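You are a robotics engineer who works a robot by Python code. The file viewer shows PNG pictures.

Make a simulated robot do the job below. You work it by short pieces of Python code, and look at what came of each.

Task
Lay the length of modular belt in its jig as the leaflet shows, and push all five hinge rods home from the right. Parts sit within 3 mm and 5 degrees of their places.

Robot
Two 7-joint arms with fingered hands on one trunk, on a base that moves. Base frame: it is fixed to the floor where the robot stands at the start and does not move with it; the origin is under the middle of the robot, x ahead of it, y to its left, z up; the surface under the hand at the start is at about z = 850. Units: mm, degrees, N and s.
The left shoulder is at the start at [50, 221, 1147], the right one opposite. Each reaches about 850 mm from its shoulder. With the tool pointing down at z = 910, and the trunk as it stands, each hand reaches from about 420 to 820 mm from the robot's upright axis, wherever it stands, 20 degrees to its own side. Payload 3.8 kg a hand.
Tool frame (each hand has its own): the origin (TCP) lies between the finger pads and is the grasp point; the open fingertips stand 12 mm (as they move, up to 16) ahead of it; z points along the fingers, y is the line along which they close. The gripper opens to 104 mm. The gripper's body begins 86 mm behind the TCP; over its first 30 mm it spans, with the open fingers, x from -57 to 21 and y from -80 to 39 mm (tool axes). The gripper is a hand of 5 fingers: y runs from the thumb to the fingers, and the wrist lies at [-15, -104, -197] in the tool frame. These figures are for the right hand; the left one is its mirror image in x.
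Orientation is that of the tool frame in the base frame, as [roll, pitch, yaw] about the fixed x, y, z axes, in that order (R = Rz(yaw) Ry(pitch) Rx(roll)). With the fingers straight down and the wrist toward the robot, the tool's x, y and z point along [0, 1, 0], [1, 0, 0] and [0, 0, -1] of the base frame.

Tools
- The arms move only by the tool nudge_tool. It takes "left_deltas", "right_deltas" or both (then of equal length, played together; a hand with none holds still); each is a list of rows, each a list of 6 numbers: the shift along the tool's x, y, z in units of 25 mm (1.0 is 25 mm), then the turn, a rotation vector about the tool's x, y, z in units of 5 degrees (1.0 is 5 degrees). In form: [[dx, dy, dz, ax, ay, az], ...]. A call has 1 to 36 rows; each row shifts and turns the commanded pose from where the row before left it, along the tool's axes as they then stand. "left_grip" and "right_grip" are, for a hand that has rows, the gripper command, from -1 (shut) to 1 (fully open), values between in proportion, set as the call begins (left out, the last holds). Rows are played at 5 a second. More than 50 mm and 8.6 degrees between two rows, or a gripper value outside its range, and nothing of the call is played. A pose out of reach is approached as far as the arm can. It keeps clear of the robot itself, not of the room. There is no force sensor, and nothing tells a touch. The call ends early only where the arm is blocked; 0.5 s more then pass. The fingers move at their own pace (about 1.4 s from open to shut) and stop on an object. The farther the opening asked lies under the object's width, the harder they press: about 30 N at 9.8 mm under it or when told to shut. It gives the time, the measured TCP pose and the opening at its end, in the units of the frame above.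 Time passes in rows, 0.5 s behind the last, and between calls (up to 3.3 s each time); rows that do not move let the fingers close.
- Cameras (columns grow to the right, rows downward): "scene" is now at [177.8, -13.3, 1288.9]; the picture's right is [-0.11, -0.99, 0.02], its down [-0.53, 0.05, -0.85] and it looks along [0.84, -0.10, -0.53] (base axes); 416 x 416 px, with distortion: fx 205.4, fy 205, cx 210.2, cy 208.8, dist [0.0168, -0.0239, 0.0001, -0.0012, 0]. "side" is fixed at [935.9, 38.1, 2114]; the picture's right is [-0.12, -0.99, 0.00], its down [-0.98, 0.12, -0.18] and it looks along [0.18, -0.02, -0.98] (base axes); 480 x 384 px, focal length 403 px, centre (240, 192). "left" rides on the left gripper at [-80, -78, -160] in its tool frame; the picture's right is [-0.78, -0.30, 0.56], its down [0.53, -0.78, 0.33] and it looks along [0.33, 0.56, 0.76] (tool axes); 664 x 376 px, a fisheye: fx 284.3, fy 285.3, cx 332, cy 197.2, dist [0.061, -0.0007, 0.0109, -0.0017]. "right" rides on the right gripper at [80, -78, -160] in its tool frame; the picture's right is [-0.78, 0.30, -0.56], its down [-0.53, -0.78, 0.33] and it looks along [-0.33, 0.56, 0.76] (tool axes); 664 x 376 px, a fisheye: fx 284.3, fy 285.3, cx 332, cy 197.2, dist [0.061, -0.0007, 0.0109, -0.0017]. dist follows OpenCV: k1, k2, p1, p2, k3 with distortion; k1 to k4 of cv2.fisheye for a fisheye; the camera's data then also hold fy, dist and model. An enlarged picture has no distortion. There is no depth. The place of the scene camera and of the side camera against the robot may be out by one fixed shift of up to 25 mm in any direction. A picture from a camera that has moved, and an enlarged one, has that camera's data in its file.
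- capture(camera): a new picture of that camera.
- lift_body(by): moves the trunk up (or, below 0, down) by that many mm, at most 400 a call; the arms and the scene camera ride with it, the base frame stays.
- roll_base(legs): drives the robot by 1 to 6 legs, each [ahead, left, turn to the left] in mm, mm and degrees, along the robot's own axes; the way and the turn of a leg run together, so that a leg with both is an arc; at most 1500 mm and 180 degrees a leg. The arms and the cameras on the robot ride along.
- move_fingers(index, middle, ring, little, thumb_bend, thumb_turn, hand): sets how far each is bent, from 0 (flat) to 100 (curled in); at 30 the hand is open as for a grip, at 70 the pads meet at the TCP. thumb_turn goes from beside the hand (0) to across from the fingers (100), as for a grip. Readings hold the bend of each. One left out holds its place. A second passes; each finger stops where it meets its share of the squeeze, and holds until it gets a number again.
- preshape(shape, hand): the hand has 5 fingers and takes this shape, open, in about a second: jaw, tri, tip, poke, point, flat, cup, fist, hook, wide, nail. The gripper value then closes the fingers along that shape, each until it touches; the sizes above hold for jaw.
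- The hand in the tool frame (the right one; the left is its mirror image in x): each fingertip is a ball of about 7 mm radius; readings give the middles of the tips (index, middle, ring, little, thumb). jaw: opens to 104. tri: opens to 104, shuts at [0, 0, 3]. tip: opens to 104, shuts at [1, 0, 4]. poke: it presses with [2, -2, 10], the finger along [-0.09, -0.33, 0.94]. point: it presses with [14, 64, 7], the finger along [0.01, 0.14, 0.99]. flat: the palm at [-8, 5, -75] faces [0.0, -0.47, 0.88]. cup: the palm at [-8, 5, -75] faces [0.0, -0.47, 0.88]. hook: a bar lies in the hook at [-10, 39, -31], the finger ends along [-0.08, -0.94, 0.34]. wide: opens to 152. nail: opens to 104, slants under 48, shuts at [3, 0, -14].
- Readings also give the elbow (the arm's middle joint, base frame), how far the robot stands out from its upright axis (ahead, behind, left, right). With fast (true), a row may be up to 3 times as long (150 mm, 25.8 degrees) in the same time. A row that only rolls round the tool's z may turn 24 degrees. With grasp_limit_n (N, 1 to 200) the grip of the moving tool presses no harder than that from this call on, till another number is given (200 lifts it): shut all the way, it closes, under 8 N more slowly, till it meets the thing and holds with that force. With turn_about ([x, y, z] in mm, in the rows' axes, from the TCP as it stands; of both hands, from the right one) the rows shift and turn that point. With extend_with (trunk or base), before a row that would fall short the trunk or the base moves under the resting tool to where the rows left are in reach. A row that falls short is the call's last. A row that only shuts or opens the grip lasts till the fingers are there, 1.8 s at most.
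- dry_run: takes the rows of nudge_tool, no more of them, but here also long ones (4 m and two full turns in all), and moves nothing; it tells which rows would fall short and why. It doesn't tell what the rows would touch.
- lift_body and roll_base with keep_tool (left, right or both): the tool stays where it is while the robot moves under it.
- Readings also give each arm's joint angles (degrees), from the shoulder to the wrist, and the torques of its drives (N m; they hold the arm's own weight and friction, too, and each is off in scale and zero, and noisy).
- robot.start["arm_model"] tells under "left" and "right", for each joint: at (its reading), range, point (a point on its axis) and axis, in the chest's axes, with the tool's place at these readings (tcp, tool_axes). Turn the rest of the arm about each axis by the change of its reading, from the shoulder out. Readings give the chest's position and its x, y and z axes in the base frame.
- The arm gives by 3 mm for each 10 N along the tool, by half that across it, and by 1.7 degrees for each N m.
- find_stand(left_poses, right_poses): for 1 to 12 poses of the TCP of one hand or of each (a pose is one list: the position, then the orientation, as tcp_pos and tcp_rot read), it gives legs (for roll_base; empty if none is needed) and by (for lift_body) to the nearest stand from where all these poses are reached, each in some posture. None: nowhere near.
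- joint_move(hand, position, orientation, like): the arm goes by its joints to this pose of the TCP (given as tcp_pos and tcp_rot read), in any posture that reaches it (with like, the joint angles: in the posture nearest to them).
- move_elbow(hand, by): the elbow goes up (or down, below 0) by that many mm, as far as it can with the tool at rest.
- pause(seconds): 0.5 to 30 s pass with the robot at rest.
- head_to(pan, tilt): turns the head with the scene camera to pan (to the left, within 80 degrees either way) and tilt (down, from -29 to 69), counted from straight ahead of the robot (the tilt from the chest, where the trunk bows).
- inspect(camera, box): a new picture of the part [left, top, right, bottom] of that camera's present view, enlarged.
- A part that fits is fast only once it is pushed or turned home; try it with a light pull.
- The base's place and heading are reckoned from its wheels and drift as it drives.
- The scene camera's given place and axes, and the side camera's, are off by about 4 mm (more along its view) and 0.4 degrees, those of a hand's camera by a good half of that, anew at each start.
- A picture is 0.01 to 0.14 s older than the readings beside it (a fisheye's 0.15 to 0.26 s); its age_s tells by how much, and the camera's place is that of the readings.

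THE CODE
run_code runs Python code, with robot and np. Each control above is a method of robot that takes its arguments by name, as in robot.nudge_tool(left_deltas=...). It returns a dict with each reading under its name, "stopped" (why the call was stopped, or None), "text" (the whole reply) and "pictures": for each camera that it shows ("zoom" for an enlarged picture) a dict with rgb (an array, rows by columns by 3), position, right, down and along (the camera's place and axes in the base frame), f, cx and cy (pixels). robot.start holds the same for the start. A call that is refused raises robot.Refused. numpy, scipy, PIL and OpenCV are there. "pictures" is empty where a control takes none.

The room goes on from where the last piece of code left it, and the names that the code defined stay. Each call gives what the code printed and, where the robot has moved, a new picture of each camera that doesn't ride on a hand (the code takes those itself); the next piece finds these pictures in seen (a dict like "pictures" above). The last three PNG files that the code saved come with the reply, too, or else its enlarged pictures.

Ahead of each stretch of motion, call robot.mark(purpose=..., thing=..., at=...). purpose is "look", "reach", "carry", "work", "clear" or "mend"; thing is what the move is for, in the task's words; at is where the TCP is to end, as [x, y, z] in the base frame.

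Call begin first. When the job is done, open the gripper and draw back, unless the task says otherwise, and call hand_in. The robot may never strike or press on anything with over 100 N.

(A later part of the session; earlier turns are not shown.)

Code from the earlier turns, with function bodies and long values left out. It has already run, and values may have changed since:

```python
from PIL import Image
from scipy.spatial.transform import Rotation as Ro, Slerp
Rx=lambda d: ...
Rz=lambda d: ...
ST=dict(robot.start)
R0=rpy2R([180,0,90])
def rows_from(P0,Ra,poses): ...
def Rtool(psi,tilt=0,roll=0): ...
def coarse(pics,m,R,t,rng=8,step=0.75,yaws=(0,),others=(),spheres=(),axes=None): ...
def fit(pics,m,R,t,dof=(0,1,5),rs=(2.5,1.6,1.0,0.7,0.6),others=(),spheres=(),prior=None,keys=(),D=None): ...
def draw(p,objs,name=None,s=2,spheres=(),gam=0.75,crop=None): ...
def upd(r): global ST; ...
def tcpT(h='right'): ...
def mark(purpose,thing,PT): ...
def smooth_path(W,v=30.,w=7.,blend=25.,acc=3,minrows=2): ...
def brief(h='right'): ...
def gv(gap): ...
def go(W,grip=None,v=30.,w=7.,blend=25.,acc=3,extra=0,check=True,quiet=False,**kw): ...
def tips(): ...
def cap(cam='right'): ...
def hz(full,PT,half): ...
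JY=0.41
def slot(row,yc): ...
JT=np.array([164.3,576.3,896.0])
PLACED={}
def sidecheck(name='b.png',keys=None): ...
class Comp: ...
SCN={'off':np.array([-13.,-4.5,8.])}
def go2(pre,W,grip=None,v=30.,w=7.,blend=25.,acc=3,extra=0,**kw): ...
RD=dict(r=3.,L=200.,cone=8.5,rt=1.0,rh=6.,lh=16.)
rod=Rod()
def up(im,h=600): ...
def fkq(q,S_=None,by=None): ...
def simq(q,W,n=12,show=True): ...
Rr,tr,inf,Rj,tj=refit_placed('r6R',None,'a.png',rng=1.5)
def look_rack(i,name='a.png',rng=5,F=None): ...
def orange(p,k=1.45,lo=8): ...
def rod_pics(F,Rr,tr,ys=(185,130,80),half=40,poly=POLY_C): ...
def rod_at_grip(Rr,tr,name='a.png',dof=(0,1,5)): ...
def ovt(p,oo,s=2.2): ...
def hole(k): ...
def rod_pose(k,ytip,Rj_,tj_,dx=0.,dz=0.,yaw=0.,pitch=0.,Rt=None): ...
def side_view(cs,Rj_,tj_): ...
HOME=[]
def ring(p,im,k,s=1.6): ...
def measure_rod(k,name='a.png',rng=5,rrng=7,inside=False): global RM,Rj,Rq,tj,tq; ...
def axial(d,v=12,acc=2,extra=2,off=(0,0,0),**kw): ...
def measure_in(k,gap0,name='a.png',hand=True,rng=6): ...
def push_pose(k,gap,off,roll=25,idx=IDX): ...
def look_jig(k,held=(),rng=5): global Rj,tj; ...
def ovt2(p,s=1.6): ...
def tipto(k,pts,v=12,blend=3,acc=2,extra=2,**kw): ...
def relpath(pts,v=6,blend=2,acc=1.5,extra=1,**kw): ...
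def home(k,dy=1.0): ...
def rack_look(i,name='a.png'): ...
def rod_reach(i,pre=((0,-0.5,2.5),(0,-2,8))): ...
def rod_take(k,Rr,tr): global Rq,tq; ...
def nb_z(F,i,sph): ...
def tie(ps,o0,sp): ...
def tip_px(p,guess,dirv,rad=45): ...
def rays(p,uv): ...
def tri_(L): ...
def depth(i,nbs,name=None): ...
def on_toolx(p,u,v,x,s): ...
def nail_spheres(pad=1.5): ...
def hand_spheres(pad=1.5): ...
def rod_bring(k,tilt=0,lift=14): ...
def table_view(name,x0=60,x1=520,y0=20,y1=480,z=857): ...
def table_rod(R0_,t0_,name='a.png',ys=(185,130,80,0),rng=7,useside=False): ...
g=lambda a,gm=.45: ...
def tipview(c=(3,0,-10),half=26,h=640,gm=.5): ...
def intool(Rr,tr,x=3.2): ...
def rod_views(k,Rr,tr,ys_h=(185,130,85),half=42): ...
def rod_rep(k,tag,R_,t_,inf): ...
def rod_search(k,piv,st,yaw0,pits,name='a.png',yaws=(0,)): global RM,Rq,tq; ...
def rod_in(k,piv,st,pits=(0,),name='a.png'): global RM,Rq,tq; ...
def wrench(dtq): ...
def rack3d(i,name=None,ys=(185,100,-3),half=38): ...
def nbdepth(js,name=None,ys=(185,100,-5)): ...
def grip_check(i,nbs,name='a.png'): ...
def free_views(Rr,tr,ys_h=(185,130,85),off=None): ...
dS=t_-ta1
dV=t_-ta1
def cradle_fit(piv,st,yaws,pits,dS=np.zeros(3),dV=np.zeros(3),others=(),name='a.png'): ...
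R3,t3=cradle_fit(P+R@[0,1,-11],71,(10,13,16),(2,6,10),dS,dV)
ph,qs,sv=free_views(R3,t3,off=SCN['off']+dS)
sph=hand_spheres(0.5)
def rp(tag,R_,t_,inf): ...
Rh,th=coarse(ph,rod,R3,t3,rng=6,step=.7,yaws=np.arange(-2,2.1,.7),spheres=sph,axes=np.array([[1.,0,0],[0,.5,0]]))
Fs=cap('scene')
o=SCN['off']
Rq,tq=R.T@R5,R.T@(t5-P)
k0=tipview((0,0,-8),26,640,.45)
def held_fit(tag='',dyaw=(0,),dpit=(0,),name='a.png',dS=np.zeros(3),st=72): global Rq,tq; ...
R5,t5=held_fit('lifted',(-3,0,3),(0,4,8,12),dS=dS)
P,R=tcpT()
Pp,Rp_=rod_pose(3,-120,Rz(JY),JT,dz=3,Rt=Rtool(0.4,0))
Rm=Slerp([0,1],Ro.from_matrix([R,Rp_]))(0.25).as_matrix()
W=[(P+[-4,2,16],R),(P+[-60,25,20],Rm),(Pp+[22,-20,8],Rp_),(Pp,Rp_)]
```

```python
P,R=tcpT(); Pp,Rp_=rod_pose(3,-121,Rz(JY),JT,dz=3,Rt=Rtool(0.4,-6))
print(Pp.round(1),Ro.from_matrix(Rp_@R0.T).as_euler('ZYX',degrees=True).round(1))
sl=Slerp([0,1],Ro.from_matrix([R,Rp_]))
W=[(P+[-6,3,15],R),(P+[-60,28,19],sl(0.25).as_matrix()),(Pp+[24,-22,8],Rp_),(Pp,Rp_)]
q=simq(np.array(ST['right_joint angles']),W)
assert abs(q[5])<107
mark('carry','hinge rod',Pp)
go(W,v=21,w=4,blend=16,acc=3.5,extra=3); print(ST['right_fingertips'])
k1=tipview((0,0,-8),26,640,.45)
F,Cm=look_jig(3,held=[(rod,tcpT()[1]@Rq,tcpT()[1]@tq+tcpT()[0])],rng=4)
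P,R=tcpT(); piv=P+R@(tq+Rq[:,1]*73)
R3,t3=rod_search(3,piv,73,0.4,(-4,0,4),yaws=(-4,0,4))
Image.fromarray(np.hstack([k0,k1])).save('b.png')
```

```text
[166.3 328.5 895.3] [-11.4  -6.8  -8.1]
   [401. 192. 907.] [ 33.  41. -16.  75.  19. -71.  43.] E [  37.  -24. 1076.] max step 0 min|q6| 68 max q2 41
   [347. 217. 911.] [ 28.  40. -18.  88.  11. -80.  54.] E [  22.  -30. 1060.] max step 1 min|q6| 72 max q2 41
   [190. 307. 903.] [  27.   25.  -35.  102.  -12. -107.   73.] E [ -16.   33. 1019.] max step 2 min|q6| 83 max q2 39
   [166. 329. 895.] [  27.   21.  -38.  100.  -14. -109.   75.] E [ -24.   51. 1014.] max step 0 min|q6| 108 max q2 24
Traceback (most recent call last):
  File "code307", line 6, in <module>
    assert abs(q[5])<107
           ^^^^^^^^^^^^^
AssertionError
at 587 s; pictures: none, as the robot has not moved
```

```python
print([ (j['range']) for j in robot.start['arm_model']['right']['joints']] if 'joints' in robot.start['arm_model']['right'] else robot.start['arm_model']['right'])
def dry(W,v=21,w=4,blend=16,acc=3.5):
    P0,Ra=tcpT(); ps=smooth_path([(P0,Ra)]+[(np.array(p,float),r) for p,r in W],v,w,blend,acc); rows=rows_from(P0,Ra,ps); print(len(rows),robot.dry_run(right_deltas=rows[:36])['text'][:600])
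for tl in (0,-6):
    Pp,Rp_=rod_pose(3,-121,Rz(JY),JT,dz=3,Rt=Rtool(0.4,tl)); sl=Slerp([0,1],Ro.from_matrix([R,Rp_]))
    W=[(P+[-6,3,15],R),(P+[-60,28,19],sl(0.25).as_matrix()),(Pp+[24,-22,8],Rp_),(Pp,Rp_)]
    dry(W+[(Pp+[0,115,-3],Rp_)])
def nullscan(q,n=8,step=6):
    Pt,Rt,_=fkq(q); q=q.copy()
    def jac(q):
        P_,R_,E_=fkq(q); return np.stack([np.r_[(a:=fkq(q+0.05*np.eye(7)[i]))[0]-P_,200*Ro.from_matrix(a[1]@R_.T).as_rotvec()]/0.05 for i in range(7)],1)
    for s in range(n):
        v=np.linalg.svd(jac(q))[2][-1]
        if fkq(q+v)[2][2]<fkq(q)[2][2]: v=-v
        q+=step*v
        for it in range(5):
            P_,R_,E_=fkq(q); e=np.r_[Pt-P_,200*Ro.from_matrix(Rt@R_.T).as_rotvec()]; J=jac(q); q+=J.T@np.linalg.solve(J@J.T+0.01*np.eye(6),e)
        print(q.round(0),E_.round(0))
nullscan(q,step=12)
```

```text
{'at': [75.38, 48.28, -42.1, 108.39, -124.6, 97.27, -138.39], 'range': [[-66.0, 170.0], [-23.0, 147.0], [-147.0, 147.0], [2.0, 144.0], [-164.0, 164.0], [-115.0, 115.0], [-172.0, 172.0]], 'point': [[39.7, -152.1, 0.2], [39.7, -221.1, 0.2], [96.1, -286.5, -14.5], [247.6, -425.9, -31.3], [317.5, -373.5, 34.0], [414.2, -226.6, 171.1], [453.2, -226.6, 132.3]], 'axis': [[0.0, -1.0, 0.0], [-0.2521, 0.0, -0.9677], [0.644, -0.7464, -0.1678], [-0.3669, -0.4938, 0.7884], [0.4339, 0.6588, 0.6146], [-0.469, 0.7476, -0.4703], [0.7082, 0.0001, -0.706]], 'slides': [False, False, False, False, False, False, False], 'tcp': [545.4, -211.6, -9.5], 'tool_axes': [[-0.0001, 1.0, 0.0], [0.9901, 0.0001, 0.1407], [0.1407, 0.0, -0.9901]]}
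23 every row is in reach
right fingertips at the last pose, as now bent (base frame): [[840.0, 26.0, 887.0], [824.0, 21.0, 890.0], [815.0, 29.0, 954.0], [805.0, 27.0, 962.0], [829.0, 32.0, 889.0]]
23 every row is in reach
right fingertips at the last pose, as now bent (base frame): [[841.0, 25.0, 888.0], [825.0, 19.0, 890.0], [812.0, 34.0, 953.0], [801.0, 32.0, 961.0], [829.0, 30.0, 889.0]]
[  32.   25.  -44.  100.   -7. -110.   80.] [  -3.   44. 1029.]
[  36.   29.  -50.  100.   -1. -110.   86.] [  16.   40. 1045.]
[  41.   32.  -57.  100.    5. -110.   91.] [  34.   38. 1063.]
[  46.   35.  -64.  100.   11. -109.   96.] [  49.   37. 1082.]
[  52.   37.  -71.  100.   17. -108.  100.] [  62.   38. 1102.]
[  58.   38.  -78.  100.   23. -107.  105.] [  73.   41. 1122.]
[  64.   39.  -85.  100.   28. -105.  109.] [  83.   46. 1143.]
[  71.   39.  -93.  100.   33. -103.  113.] [  90.   52. 1164.]
at 587 s; pictures: scene, side
```

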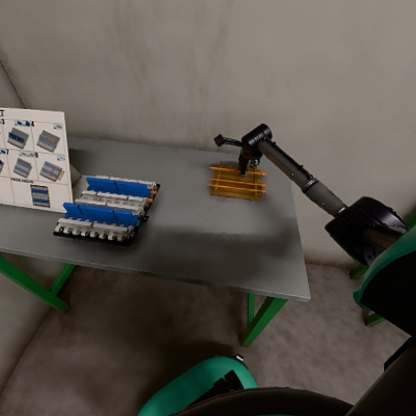

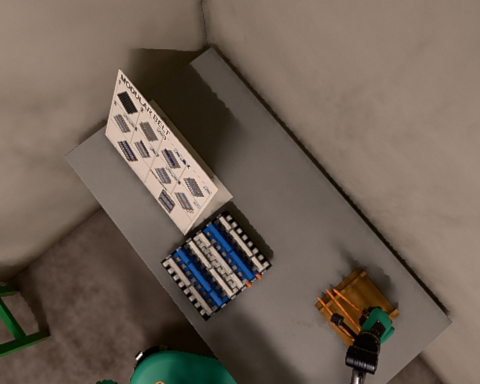

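```python
P,R=tcpT(); Pp,Rp_=rod_pose(3,-121,Rz(JY),JT,dz=3,Rt=Rtool(0.4,-3))
sl=Slerp([0,1],Ro.from_matrix([R,Rp_]))
W=[(P+[-6,3,15],R),(P+[-60,28,19],sl(0.25).as_matrix()),(Pp+[24,-22,8],Rp_),(Pp,Rp_)]
mark('carry','hinge rod',Pp)
go(W,v=21,w=4,blend=16,acc=3.5,extra=3); print(ST['right_fingertips'])
k1=tipview((0,0,-8),26,640,.45); Image.fromarray(np.hstack([k0,k1])).save('b.png')
F,Cm=look_jig(3,held=[(rod,tcpT()[1]@Rq,tcpT()[1]@tq+tcpT()[0])],rng=4)
P,R=tcpT(); piv=P+R@(tq+Rq[:,1]*73)
R3,t3=rod_search(3,piv,73,0.4,(-4,0,4),yaws=(-4,0,4))
```

```text
t 591.6 tcpT [167.5 328.8 893.8] ypr [-11.4  -4.   -8.6] gap 0.0 q [29.2, 21.7, -38.2, 98.9, -9.8, -109.8, 74.7] elbT [ -15.   54. 1017.]
[[8.7, 3.3, 3.6], [-7.4, 3.0, 3.9], [-23.6, -6.6, -57.9], [-36.1, -8.6, -64.7], [-0.9, -6.4, 3.3]]
jig [-0.23 -0.04 -0.86] [-0.11  0.17  0.07] 0.44 | tips from the hole [[7.5, -140.8, -12.8], [3.8, -156.3, -10.7], [-4.0, -148.1, -11.7]]
  hand+scene: tip y -120.1 dx 5.43 dz -5.12 | yaw 0.36 pitch -0.15 0.59
  side+scene: tip y -122.2 dx 1.74 dz -21.15 | yaw 0.36 pitch -6.54 0.4
  hand+side : tip y -120.6 dx 2.37 dz 1.07 | yaw 0.19 pitch -0.38 0.84
  all three : tip y -120.6 dx 2.37 dz 1.08 | yaw 0.19 pitch -0.38 0.59
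rod in tool [  3.2    0.22 -10.68] [-11.75  -8.93] station 76.3
at 592 s; pictures: scene, side, b.png, a.png
```

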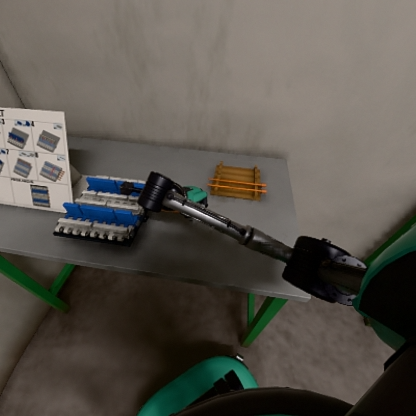

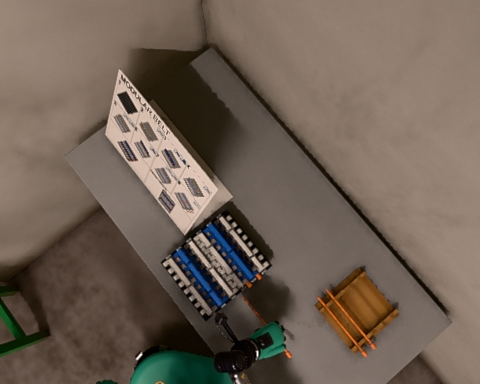

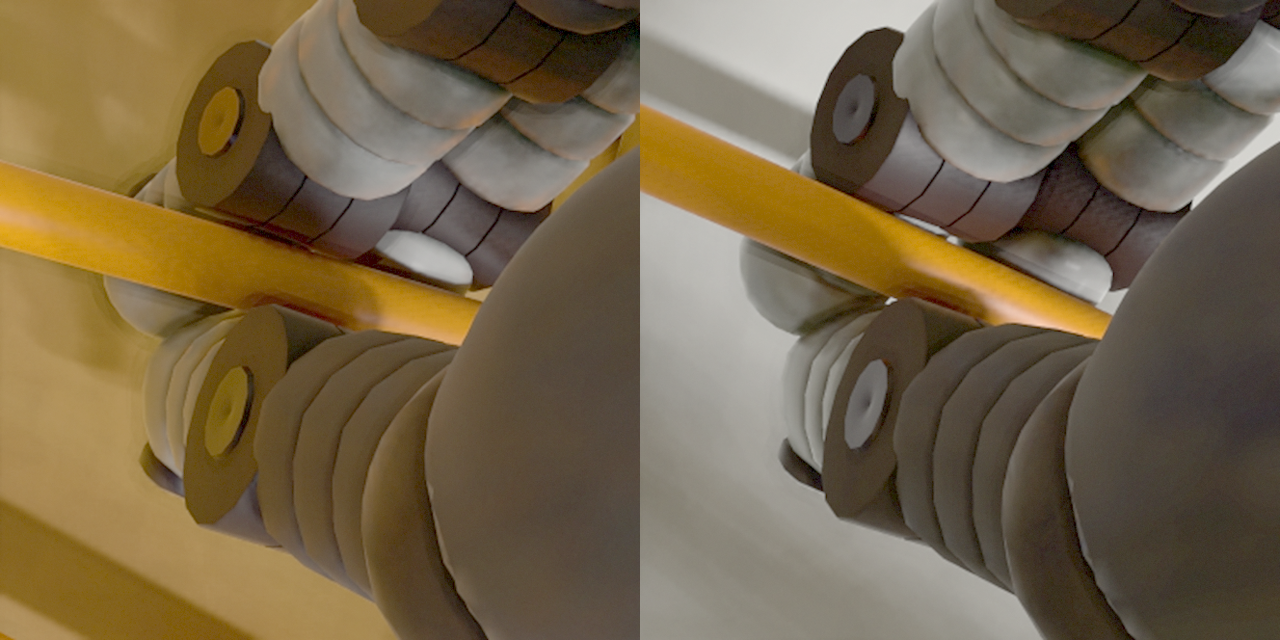

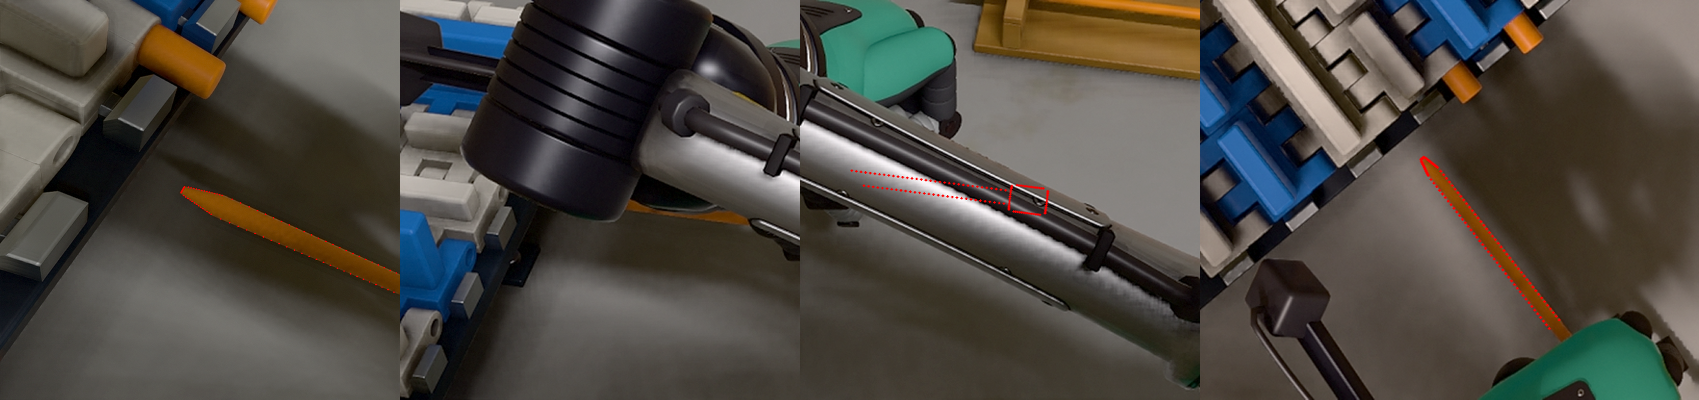

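```python
sidecheck(name=None,keys=[k for k in PLACED if k[1] in '2345'])
print(hole(3))
Pa,Ra_=rod_pose(3,-102.8,Rj,tj,dz=0.3)
mark('work','hinge rod',Pa+[0,95,0])
go([(Pa,Ra_)],v=7,w=2,acc=1.5,extra=3)
F,Cm=look_jig(3,held=[(rod,tcpT()[1]@Rq,tcpT()[1]@tq+tcpT()[0])],rng=3)
P,R=tcpT(); piv=P+R@(tq+Rq[:,1]*73)
R3,t3=rod_search(3,piv,73,0.4,(0,))
F=cap(); pv=hz(F,tj+Rj@(hole(3)+[0,-6,0]),24); Image.fromarray(up(ring(pv,draw(pv,[(Cm,Rj,tj)],None,1.6,gam=.5),3),700)).save('c.png')
```

```text
r2L dx -0.40 dy 0.42 yaw 0.32 0.67
r2M dx -0.32 dy -0.21 yaw 0.20 0.68
r2R dx -0.32 dy 0.28 yaw 0.35 0.66
r3R dx -0.21 dy 0.64 yaw 0.12 0.69
r3L dx 0.09 dy 0.99 yaw -0.35 0.68
r4L dx -0.36 dy 1.07 yaw -0.06 0.66
r4M dx -0.29 dy 1.32 yaw 0.20 0.66
r4R dx -0.01 dy 1.62 yaw 0.74 0.7
r5L dx -0.29 dy 1.10 yaw 0.17 0.78
r5R dx -0.35 dy 1.37 yaw -0.03 0.8
[ -0.06 -99.5    7.1 ]
t 593.1 tcpT [165.7 345.3 894. ] ypr [-11.9  -3.7  -8.3] gap 0.0 q [31.0, 19.0, -39.0, 95.7, -10.6, -109.7, 75.5] elbT [ -19.   67. 1021.]
jig [ 0.56 -1.01  0.76] [0.01 0.15 0.15] 0.47 | tips from the hole [[4.5, -123.3, -13.8], [0.6, -138.9, -11.8], [-7.1, -130.5, -12.8]]
  hand+scene: tip y -102.8 dx 3.81 dz -5.41 | yaw -0.36 pitch 0.04 0.59
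  side+scene: tip y -105.3 dx -0.07 dz -23.66 | yaw -0.11 pitch -6.60 0.37
  hand+side : tip y -103.6 dx 0.67 dz 0.92 | yaw -0.31 pitch 0.20 0.84
  all three : tip y -103.6 dx 0.67 dz 0.92 | yaw -0.31 pitch 0.19 0.59
rod in tool [  3.2    0.46 -10.29] [-11.88  -9.22] station 76.5
at 593 s; pictures: scene, side, a.png, c.png
```

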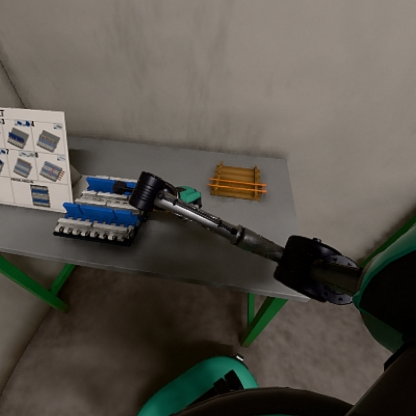

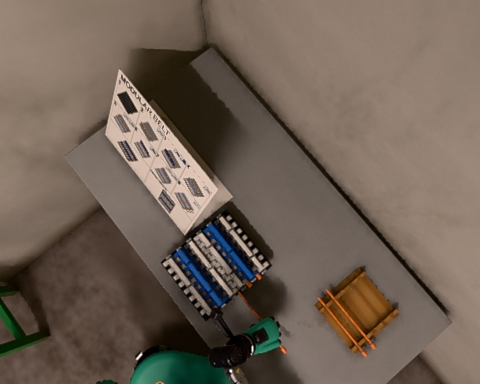

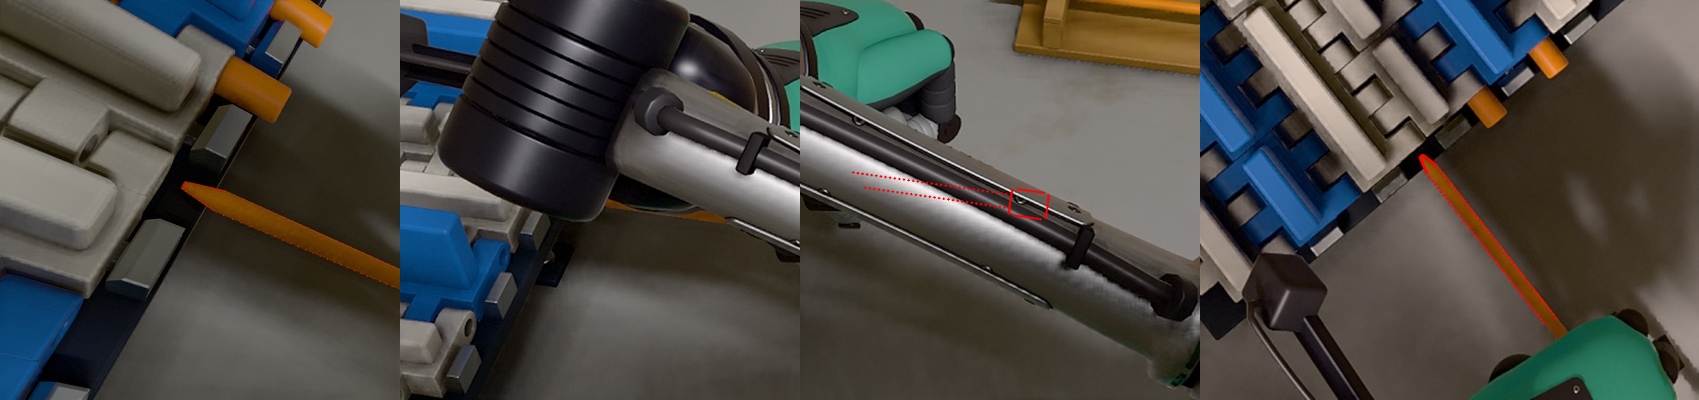

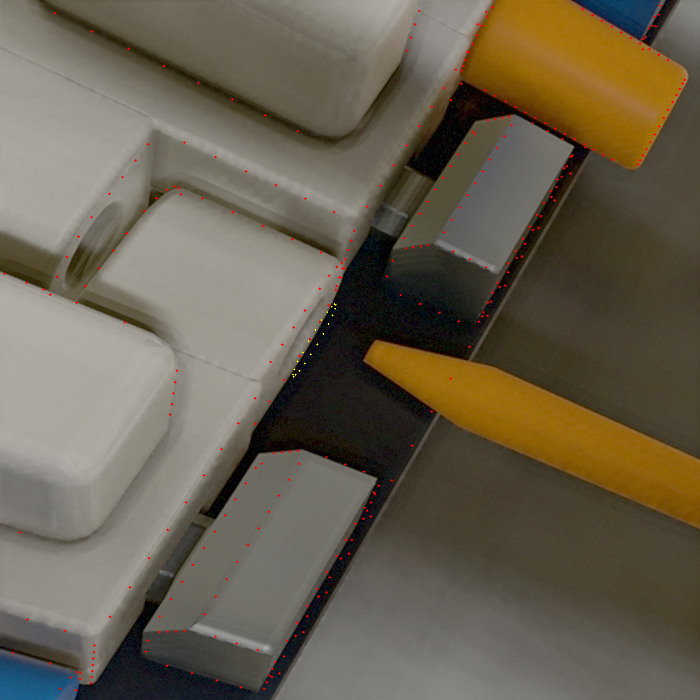

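```python
Fs=cap('scene'); o=SCN['off']; Cm=Comp(list(PLACED.values())+HOME)
ps=[hz(Fs,c+o,55) for c in (slot(1.3,-60),slot(3.5,40),slot(1.3,60),slot(1.5,0))]
Ra,ta,i2=fit(ps,Cm,Rz(JY),JT+o,dof=(0,1,2,5),rs=(3,2,1.2,.8,.6)); print(i2,(ta-JT).round(1))
q=hz(Fs,t3+R3@[0,160,0]+o,55); D=Rj@Ra.T; q['position']=D@(q['position']-ta)+tj
for k_ in ('right','down','along'): q[k_]=D@q[k_]
im=draw(q,[(rod,R3,t3)],None,2.5,gam=.55)
Image.fromarray(up(im,1000)).save('a.png')
```

```text
{'n': 5527, 'used': 5239, 'med': 0.218, 'inl': 0.66} [-12.8  -4.9   9. ]
at 593 s; pictures: a.png
```

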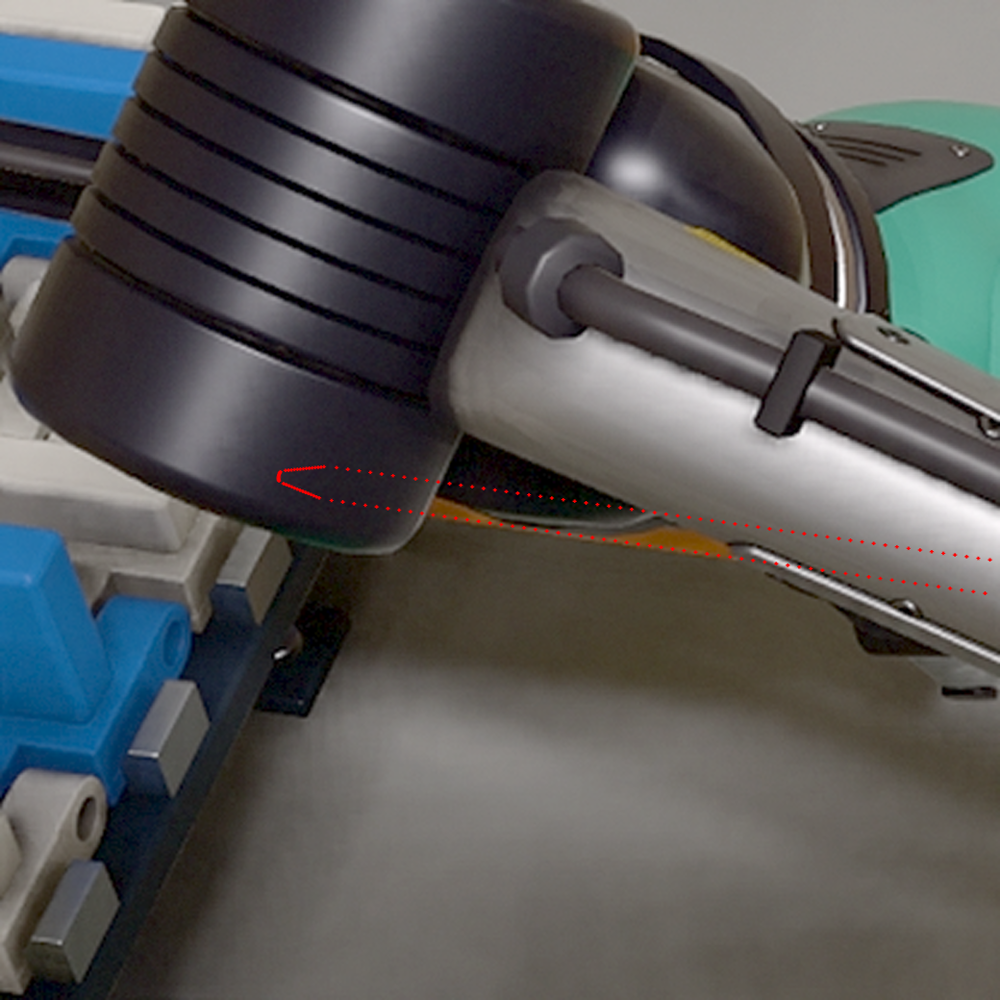

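```python
relpath([(-0.6,4,-0.2),(-0.7,24,0)],v=6,blend=1.5,acc=1.5,extra=3)
F,Cm=look_jig(3,held=[(rod,tcpT()[1]@Rq,tcpT()[1]@tq+tcpT()[0])],rng=3)
P,R=tcpT(); piv=P+R@(tq+Rq[:,1]*73)
def rod_in2(k,st=73,name='a.png',scene=False):
    "partly inserted, still held: hand + overhead (+ head) cameras"
    global Rq,tq,RM
    P,R=tcpT(); R1,t1=R@Rq,R@tq+P; h=hole(k); yv=(Rj.T@(tj+Rj@h-t1))[1]
    ph,qs,sv,sph,oth=rod_views(k,R1,t1,ys_h=[y for y in (yv-15,yv-60) if y>75] or [yv-10]); pp=ph+sv+(qs if scene else [])
    R1,t1=coarse(sv[1:],rod,R1,t1,rng=10,step=.7,spheres=sph,axes=np.array([[0.1,0,0],[0,1,0]]))
    R3,t3,inf=fit(pp,rod,R1,t1,dof=(0,1,2,3,5),rs=(3,2,1.4,1,.8),others=oth,spheres=sph)
    a=Rj.T@R3[:,1]; b=Rj.T@(t3-tj); at=b+a*(h[1]-b[1])/a[1]; pv=b+a*st
    RM=dict(tip=(b+a*RD['L'])[1],dx=at[0]-h[0],dz=at[2]-h[2],px=pv[0]-h[0],py=pv[1],pz=pv[2]-h[2],yaw=-np.degrees(a[0]),pitch=np.degrees(a[2]),gap=h[1]-b[1])
    print({k_:round(float(v),2) for k_,v in RM.items()},inf['inl']); intool(R3,t3)
    if name: Image.fromarray(np.hstack([up(draw(p,[(rod,R3,t3)],None,1.4,gam=.6,spheres=sph),400) for p in (ph[0],qs[0],sv[0],sv[1])])).save(name)
    return R3,t3
R3,t3=rod_in2(3)
Image.fromarray(np.hstack([k1,tipview((0,0,-8),26,640,.45)])).save('b.png')
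```

```text
t 595.0 tcpT [162.8 370.8 894.9] ypr [-11.9  -3.7  -8.4] gap 0.0 q [34.0, 15.1, -40.2, 90.6, -11.6, -109.2, 75.9] elbT [ -20.   95. 1023.]
  tq [10.07, -2.21, 3.2, 4.71, -0.94, -0.1, 0.03] None
jig [-0.96 -0.27  0.71] [-0.07  0.13  0.1 ] 0.54 | tips from the hole [[3.6, -98.6, -13.1], [-0.3, -114.1, -11.1], [-8.0, -105.8, -12.1]]
{'tip': -78.73, 'dx': -0.03, 'dz': -0.77, 'px': -0.66, 'py': -204.01, 'pz': 0.69, 'yaw': -0.35, 'pitch': -0.8, 'gap': 177.5} 0.84
rod in tool [ 3.2   0.69 -9.72] [-11.85  -8.2 ] station 76.2
at 595 s; pictures: scene, side, a.png, b.png
```

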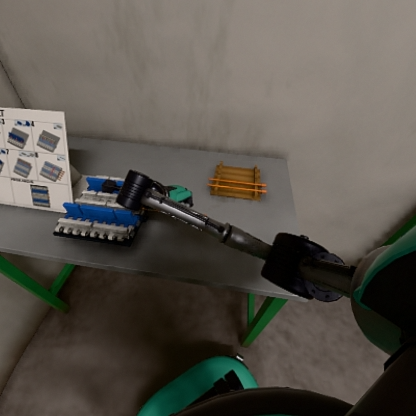

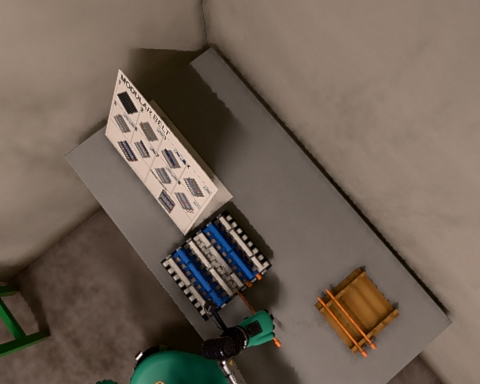

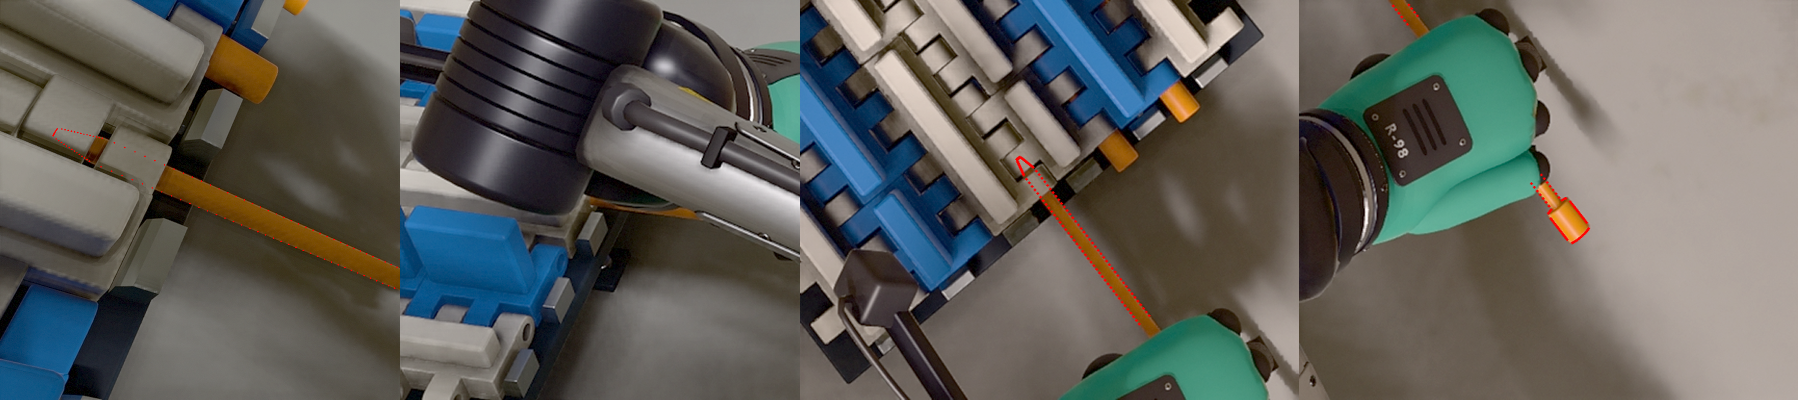

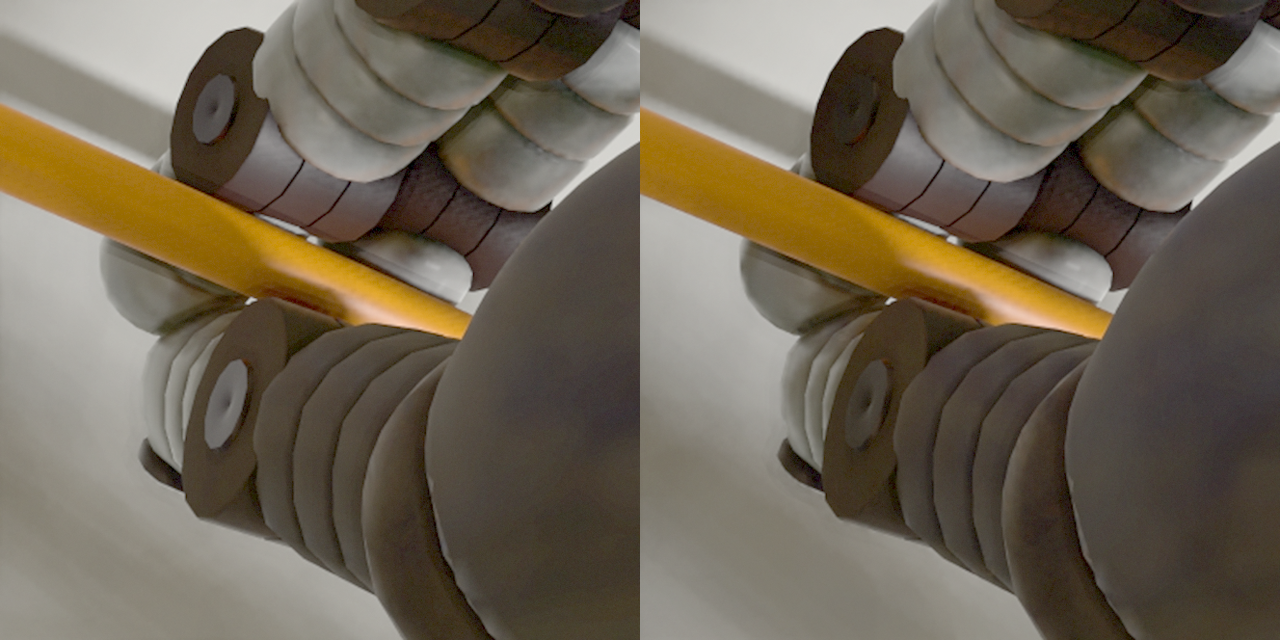

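```python
relpath([(0.5,73,-0.9)],v=10,acc=2,extra=3)
F,Cm=look_jig(3,held=[(rod,tcpT()[1]@Rq,tcpT()[1]@tq+tcpT()[0])],rng=3)
R3,t3=rod_in2(3)
Image.fromarray(np.hstack([k1,tipview((0,0,-8),26,640,.45),tipview((25,0,-8),50,640,.5)])).save('b.png')
```

```text
t 597.7 tcpT [164.8 444.7 893.6] ypr [-11.9  -3.7  -8.4] gap 0.0 q [43.3, 3.5, -42.2, 71.2, -13.6, -104.8, 77.9] elbT [ -30.  165. 1049.]
  tq [11.48, -4.3, 2.6, 4.84, -1.0, -0.1, 0.04] None
jig [0.75 0.28 0.11] [-0.08  0.15 -0.02] 0.63 | tips from the hole [[4.3, -25.2, -14.3], [0.5, -40.8, -12.3], [-7.3, -32.4, -13.2]]
{'tip': -5.9, 'dx': 0.03, 'dz': 0.17, 'px': -0.11, 'py': -131.18, 'pz': -0.36, 'yaw': -0.25, 'pitch': 0.97, 'gap': 104.67} 0.8
rod in tool [ 3.2   0.53 -9.95] [-11.79  -9.9 ] station 76.8
at 598 s; pictures: scene, side, a.png, b.png
```

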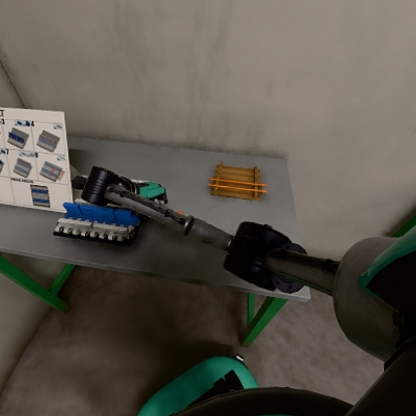

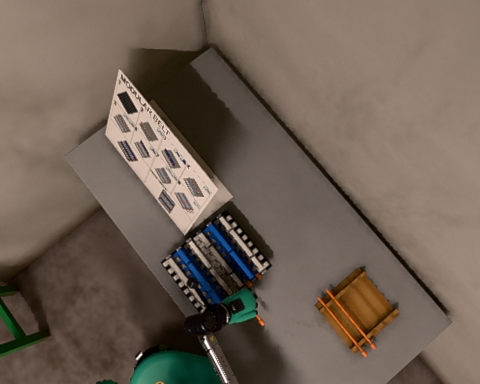

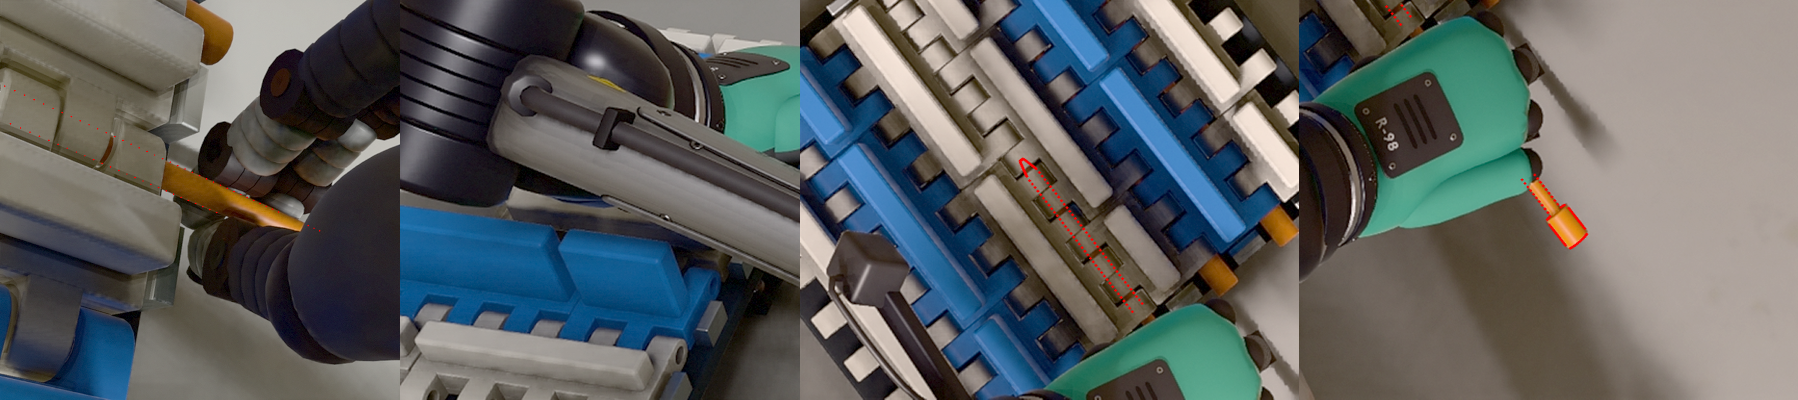

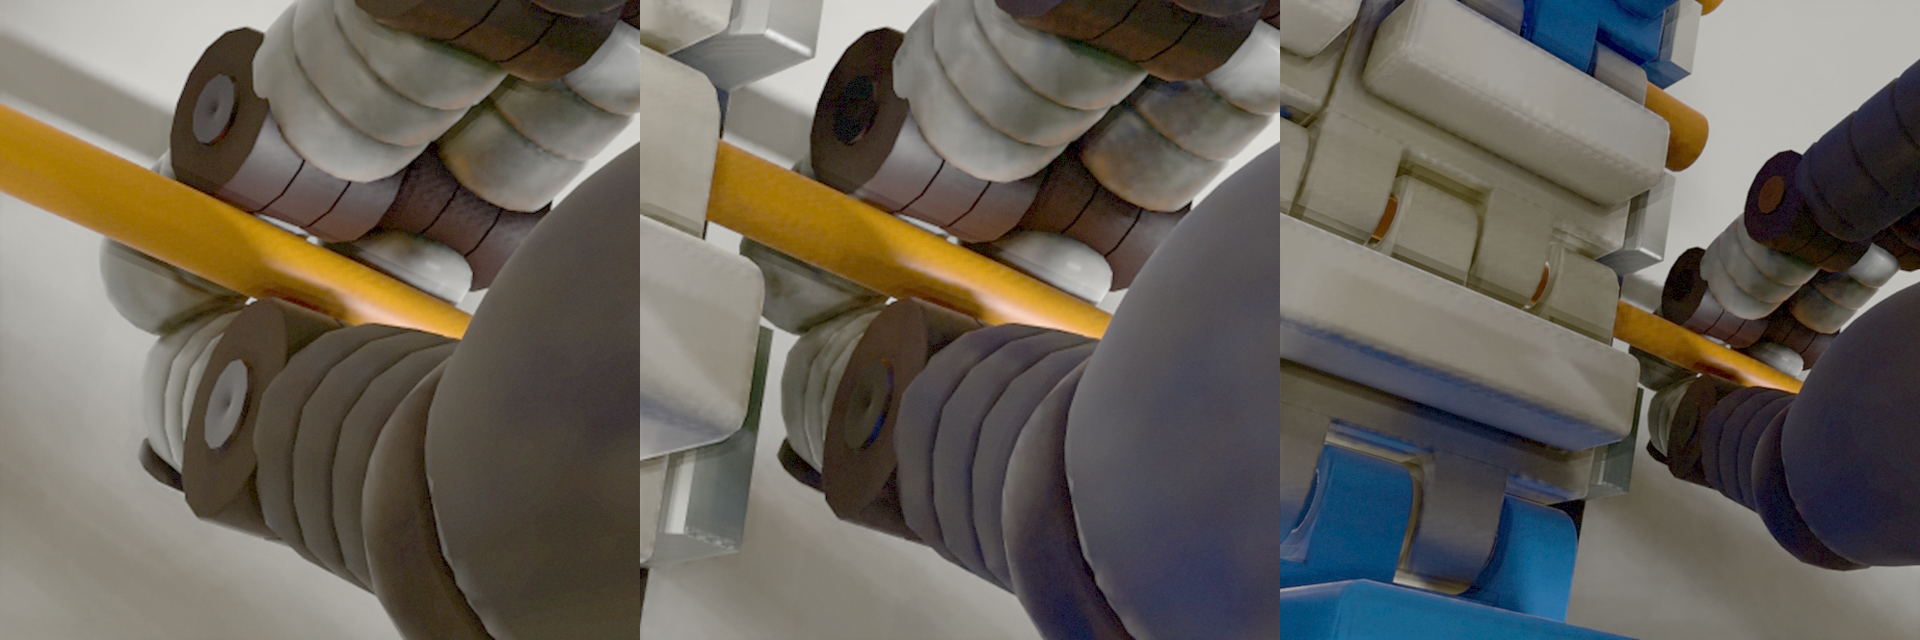

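```python
IDT=np.array([8.7,15.3,3.7])
def behind_head(k,gap,pre=((0,0,0),(0,-2,2.5)),up1=(0,-24,22),roll=22,tilt=0):
    P,R=tcpT(); h=hole(k); Rt=Rtool(0.4,tilt,roll); e=gap+RD['lh']
    at=lambda q: tj+Rj@(h+np.array(q,float))-Rt@IDT
    assert (Rt@[1,0,0])[2]>0.2
    sl=Slerp([0,1],Ro.from_matrix([R,Rt]))
    W=[(P+up1,sl(.08).as_matrix()),(at((9,-e+6,22)),Rt),(at((1,-e-14,12)),Rt),(at((-0.8,-e-14,-1.5)),Rt)]
    mark('reach','head of the hinge rod',W[-1][0])
    go2(list(pre),W,grip=gv(16),grasp_limit_n=200,v=22,w=7.5,blend=6,acc=1.8,extra=2); print(ST['right_fingertips'])
    F,Cm=look_jig(k,rng=4); r=measure_in(k,gap)
    Image.fromarray(tipview((18,12,2),36,700)).save('b.png'); return r
print(Rtool(0.4,0,22)@[1,0,0])
gp,b=behind_head(3,104.7)
```

```text
[-0.01  0.93  0.37]
t 601.1 tcpT [149.4 332.4 902.2] ypr [ 0.3 -0.2 21.9] gap 15.9 q [5.7, 33.5, -21.8, 120.2, 3.1, -77.2, 80.1] elbT [ -57.  -62. 1008.]
[[9.3, 15.1, 4.1], [-8.2, 15.0, 3.3], [-24.7, -6.7, -55.3], [-36.7, -8.5, -62.9], [-0.2, -15.9, 2.9]]
jig [ 1.09 -0.33 -0.02] [-0.24  0.07  0.04] 0.65 | tips from the hole [[-1.6, -133.8, -1.0], [-1.6, -150.3, -6.7], [-32.5, -143.2, -3.5]]
rod 3: head gap 104.70 | at the face dx -0.31 dz -0.44 | at the head dx -0.92 dz -2.18 {'n': 554, 'used': 542, 'med': 0.158, 'inl': 0.82} scene 0.62
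at 601 s; pictures: scene, side, a.png, b.png
```

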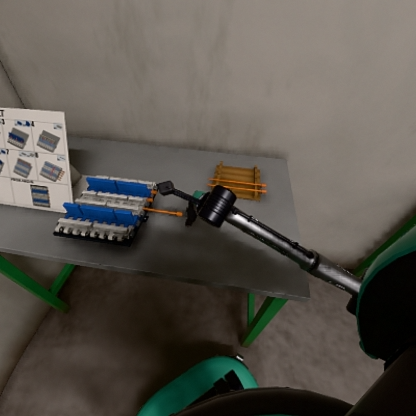

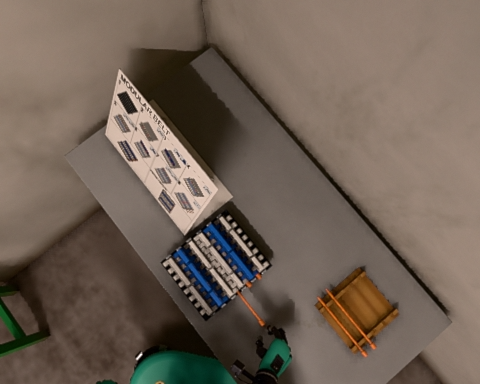

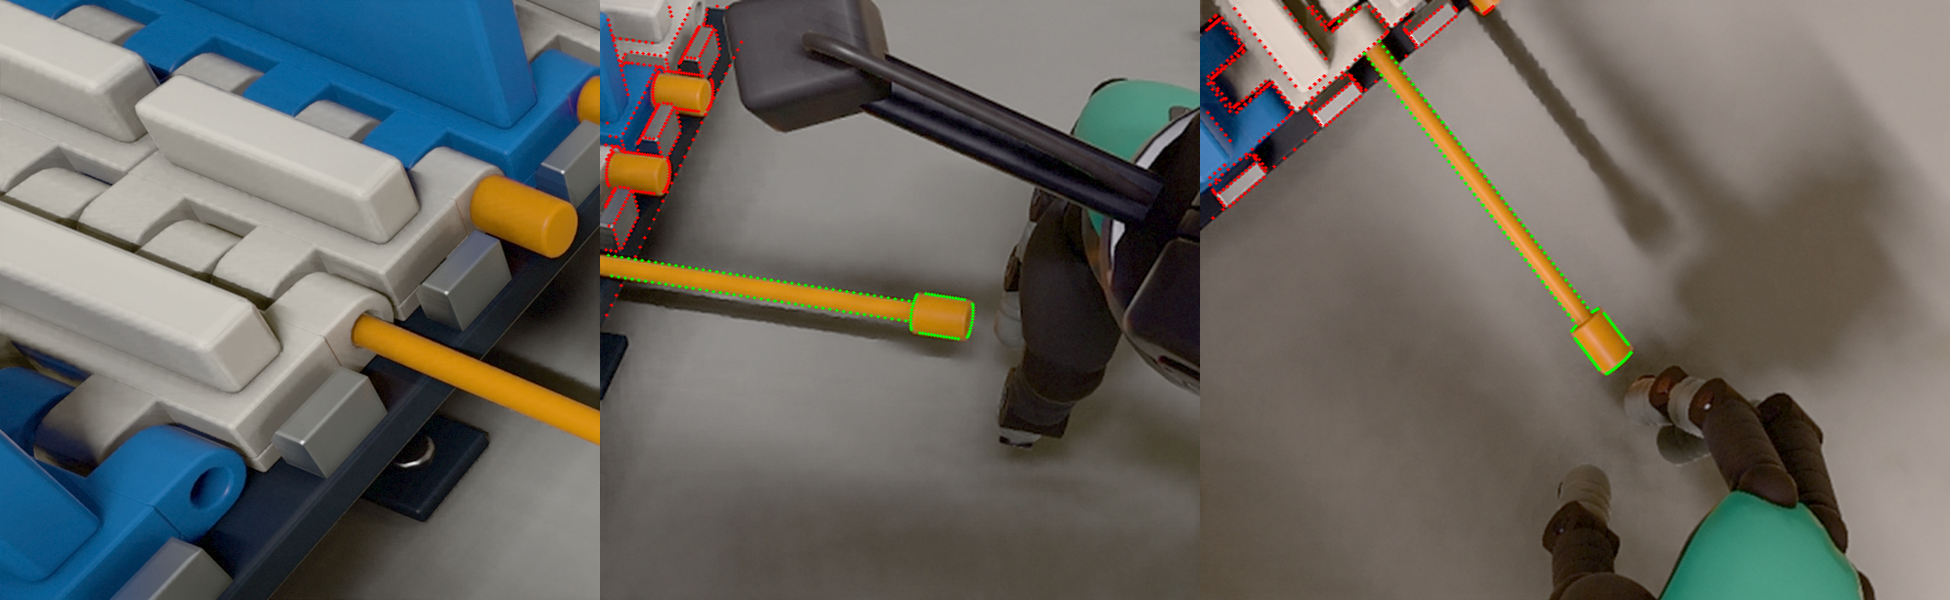

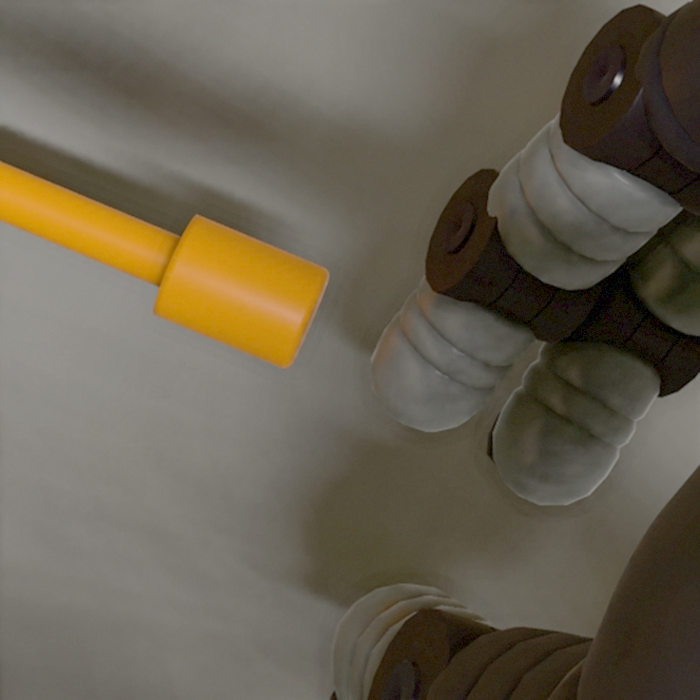

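```python
def push_home(k,gap,b,yend=-14.0):
    P,R=tcpT(); h=hole(k); c=tips()[0]; at=lambda q:P+tj+Rj@(h+np.array(q,float))-c
    mark('work','hinge rod',at((0,-21,0)))
    ps=smooth_path([(P,R),(at((b[0]-h[0],-(gap+23),b[2]-h[2]+.3)),R),(at((-0.4,-27,-0.2)),R)],v=13,blend=3,acc=2)[:-1]
    y=(Rj.T@(ps[-1][0]-at((0,0,0))))[1]; n=int(np.ceil((yend-y)/4.))
    ps+=[(at((-0.4,yy,-0.2)),R) for yy in np.linspace(y,yend,n+1)[1:]]
    upd(robot.nudge_tool(right_deltas=rows_from(P,R,ps)+[[0.]*6]*2)); brief(); print(ST['right_joint torques'],ST['right_fingertips'][0])
    F,Cm=look_jig(k,rng=4); return up(g(hz(F,tj+Rj@(h+[10,-8,0]),40)['rgb'],.6),640)
i1=push_home(3,gp,b); Image.fromarray(i1).save('a.png')
```

```text
t 604.6 tcpT [150.7 447.6 903.4] ypr [ 0.  -0.1 21.6] gap 15.8 q [23.8, 17.1, -32.8, 100.6, -4.7, -80.0, 80.7] elbT [ -43.   55. 1001.]
[10.73, -5.95, 1.8, 6.73, 0.12, 1.71, 0.2] [7.3, 14.2, 3.5]
jig [-0.04 -1.14  1.34] [-0.11  0.14  0.09] 0.68 | tips from the hole [[0.1, -19.9, -1.4], [0.8, -34.4, -6.9], [-30.1, -27.0, -3.7]]
at 605 s; pictures: scene, side, a.png
```

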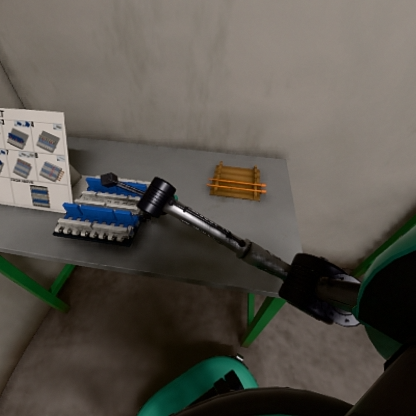

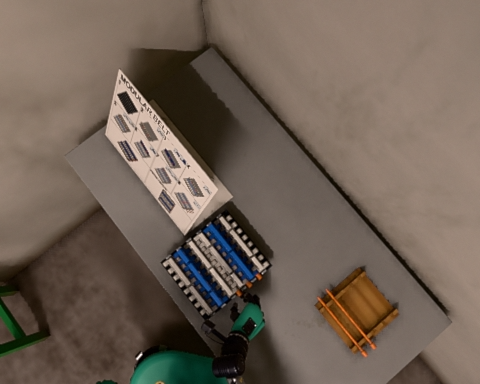

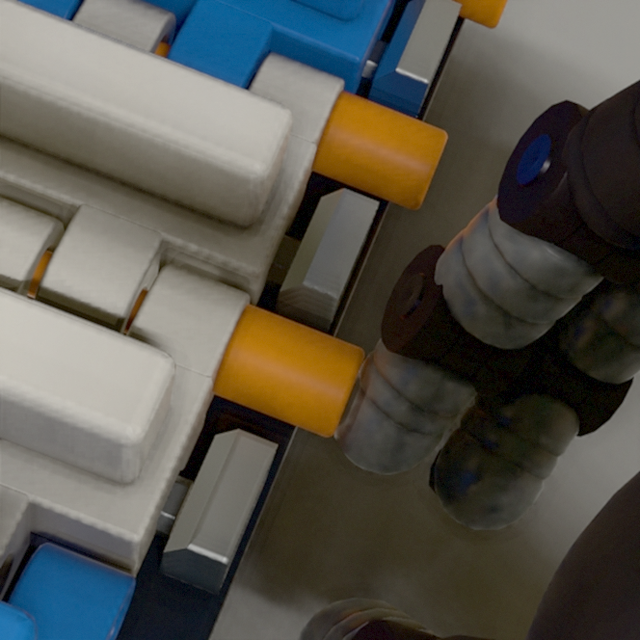

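```python
def press_and_try(k,extra=5.0):
    P,R=tcpT(); h=hole(k)
    ps=[(P+Rj@[0,d,0],R) for d in (extra/2,extra,extra)]
    ps+=smooth_path([ps[-1]]+[(P+Rj@np.array(q,float),R) for q in ((0,-11.5,0),(0,-11.5,16),(0,4.3,16),(0,4.3,9.8))],v=10,blend=2.5,acc=1.5)
    upd(robot.nudge_tool(right_deltas=rows_from(P,R,ps)+[[0.]*6]*2)); brief(); tA=np.array(ST['right_joint torques']); print(tA)
    F,Cm=look_jig(k,rng=4); a=up(g(hz(F,tj+Rj@(h+[10,-8,0]),40)['rgb'],.6),640)
    return a,tA
i2,tA=press_and_try(3)
Image.fromarray(np.hstack([i1,i2])).save('a.png')
```

```text
t 607.5 tcpT [150.4 456.  912. ] ypr [ 0.4 -0.4 21.9] gap 16.4 q [24.9, 16.1, -32.6, 100.5, -4.7, -80.9, 79.9] elbT [ -46.   60. 1002.]
[ 8.01 -3.09  1.72  4.23  0.04  0.02 -0.07]
jig [-0.24 -0.69 -1.29] [-0.07  0.1   0.07] 0.7 | tips from the hole [[2.3, -10.4, 9.5], [0.7, -26.3, 4.3], [-30.2, -19.1, 7.4]]
at 607 s; pictures: scene, side, a.png
```

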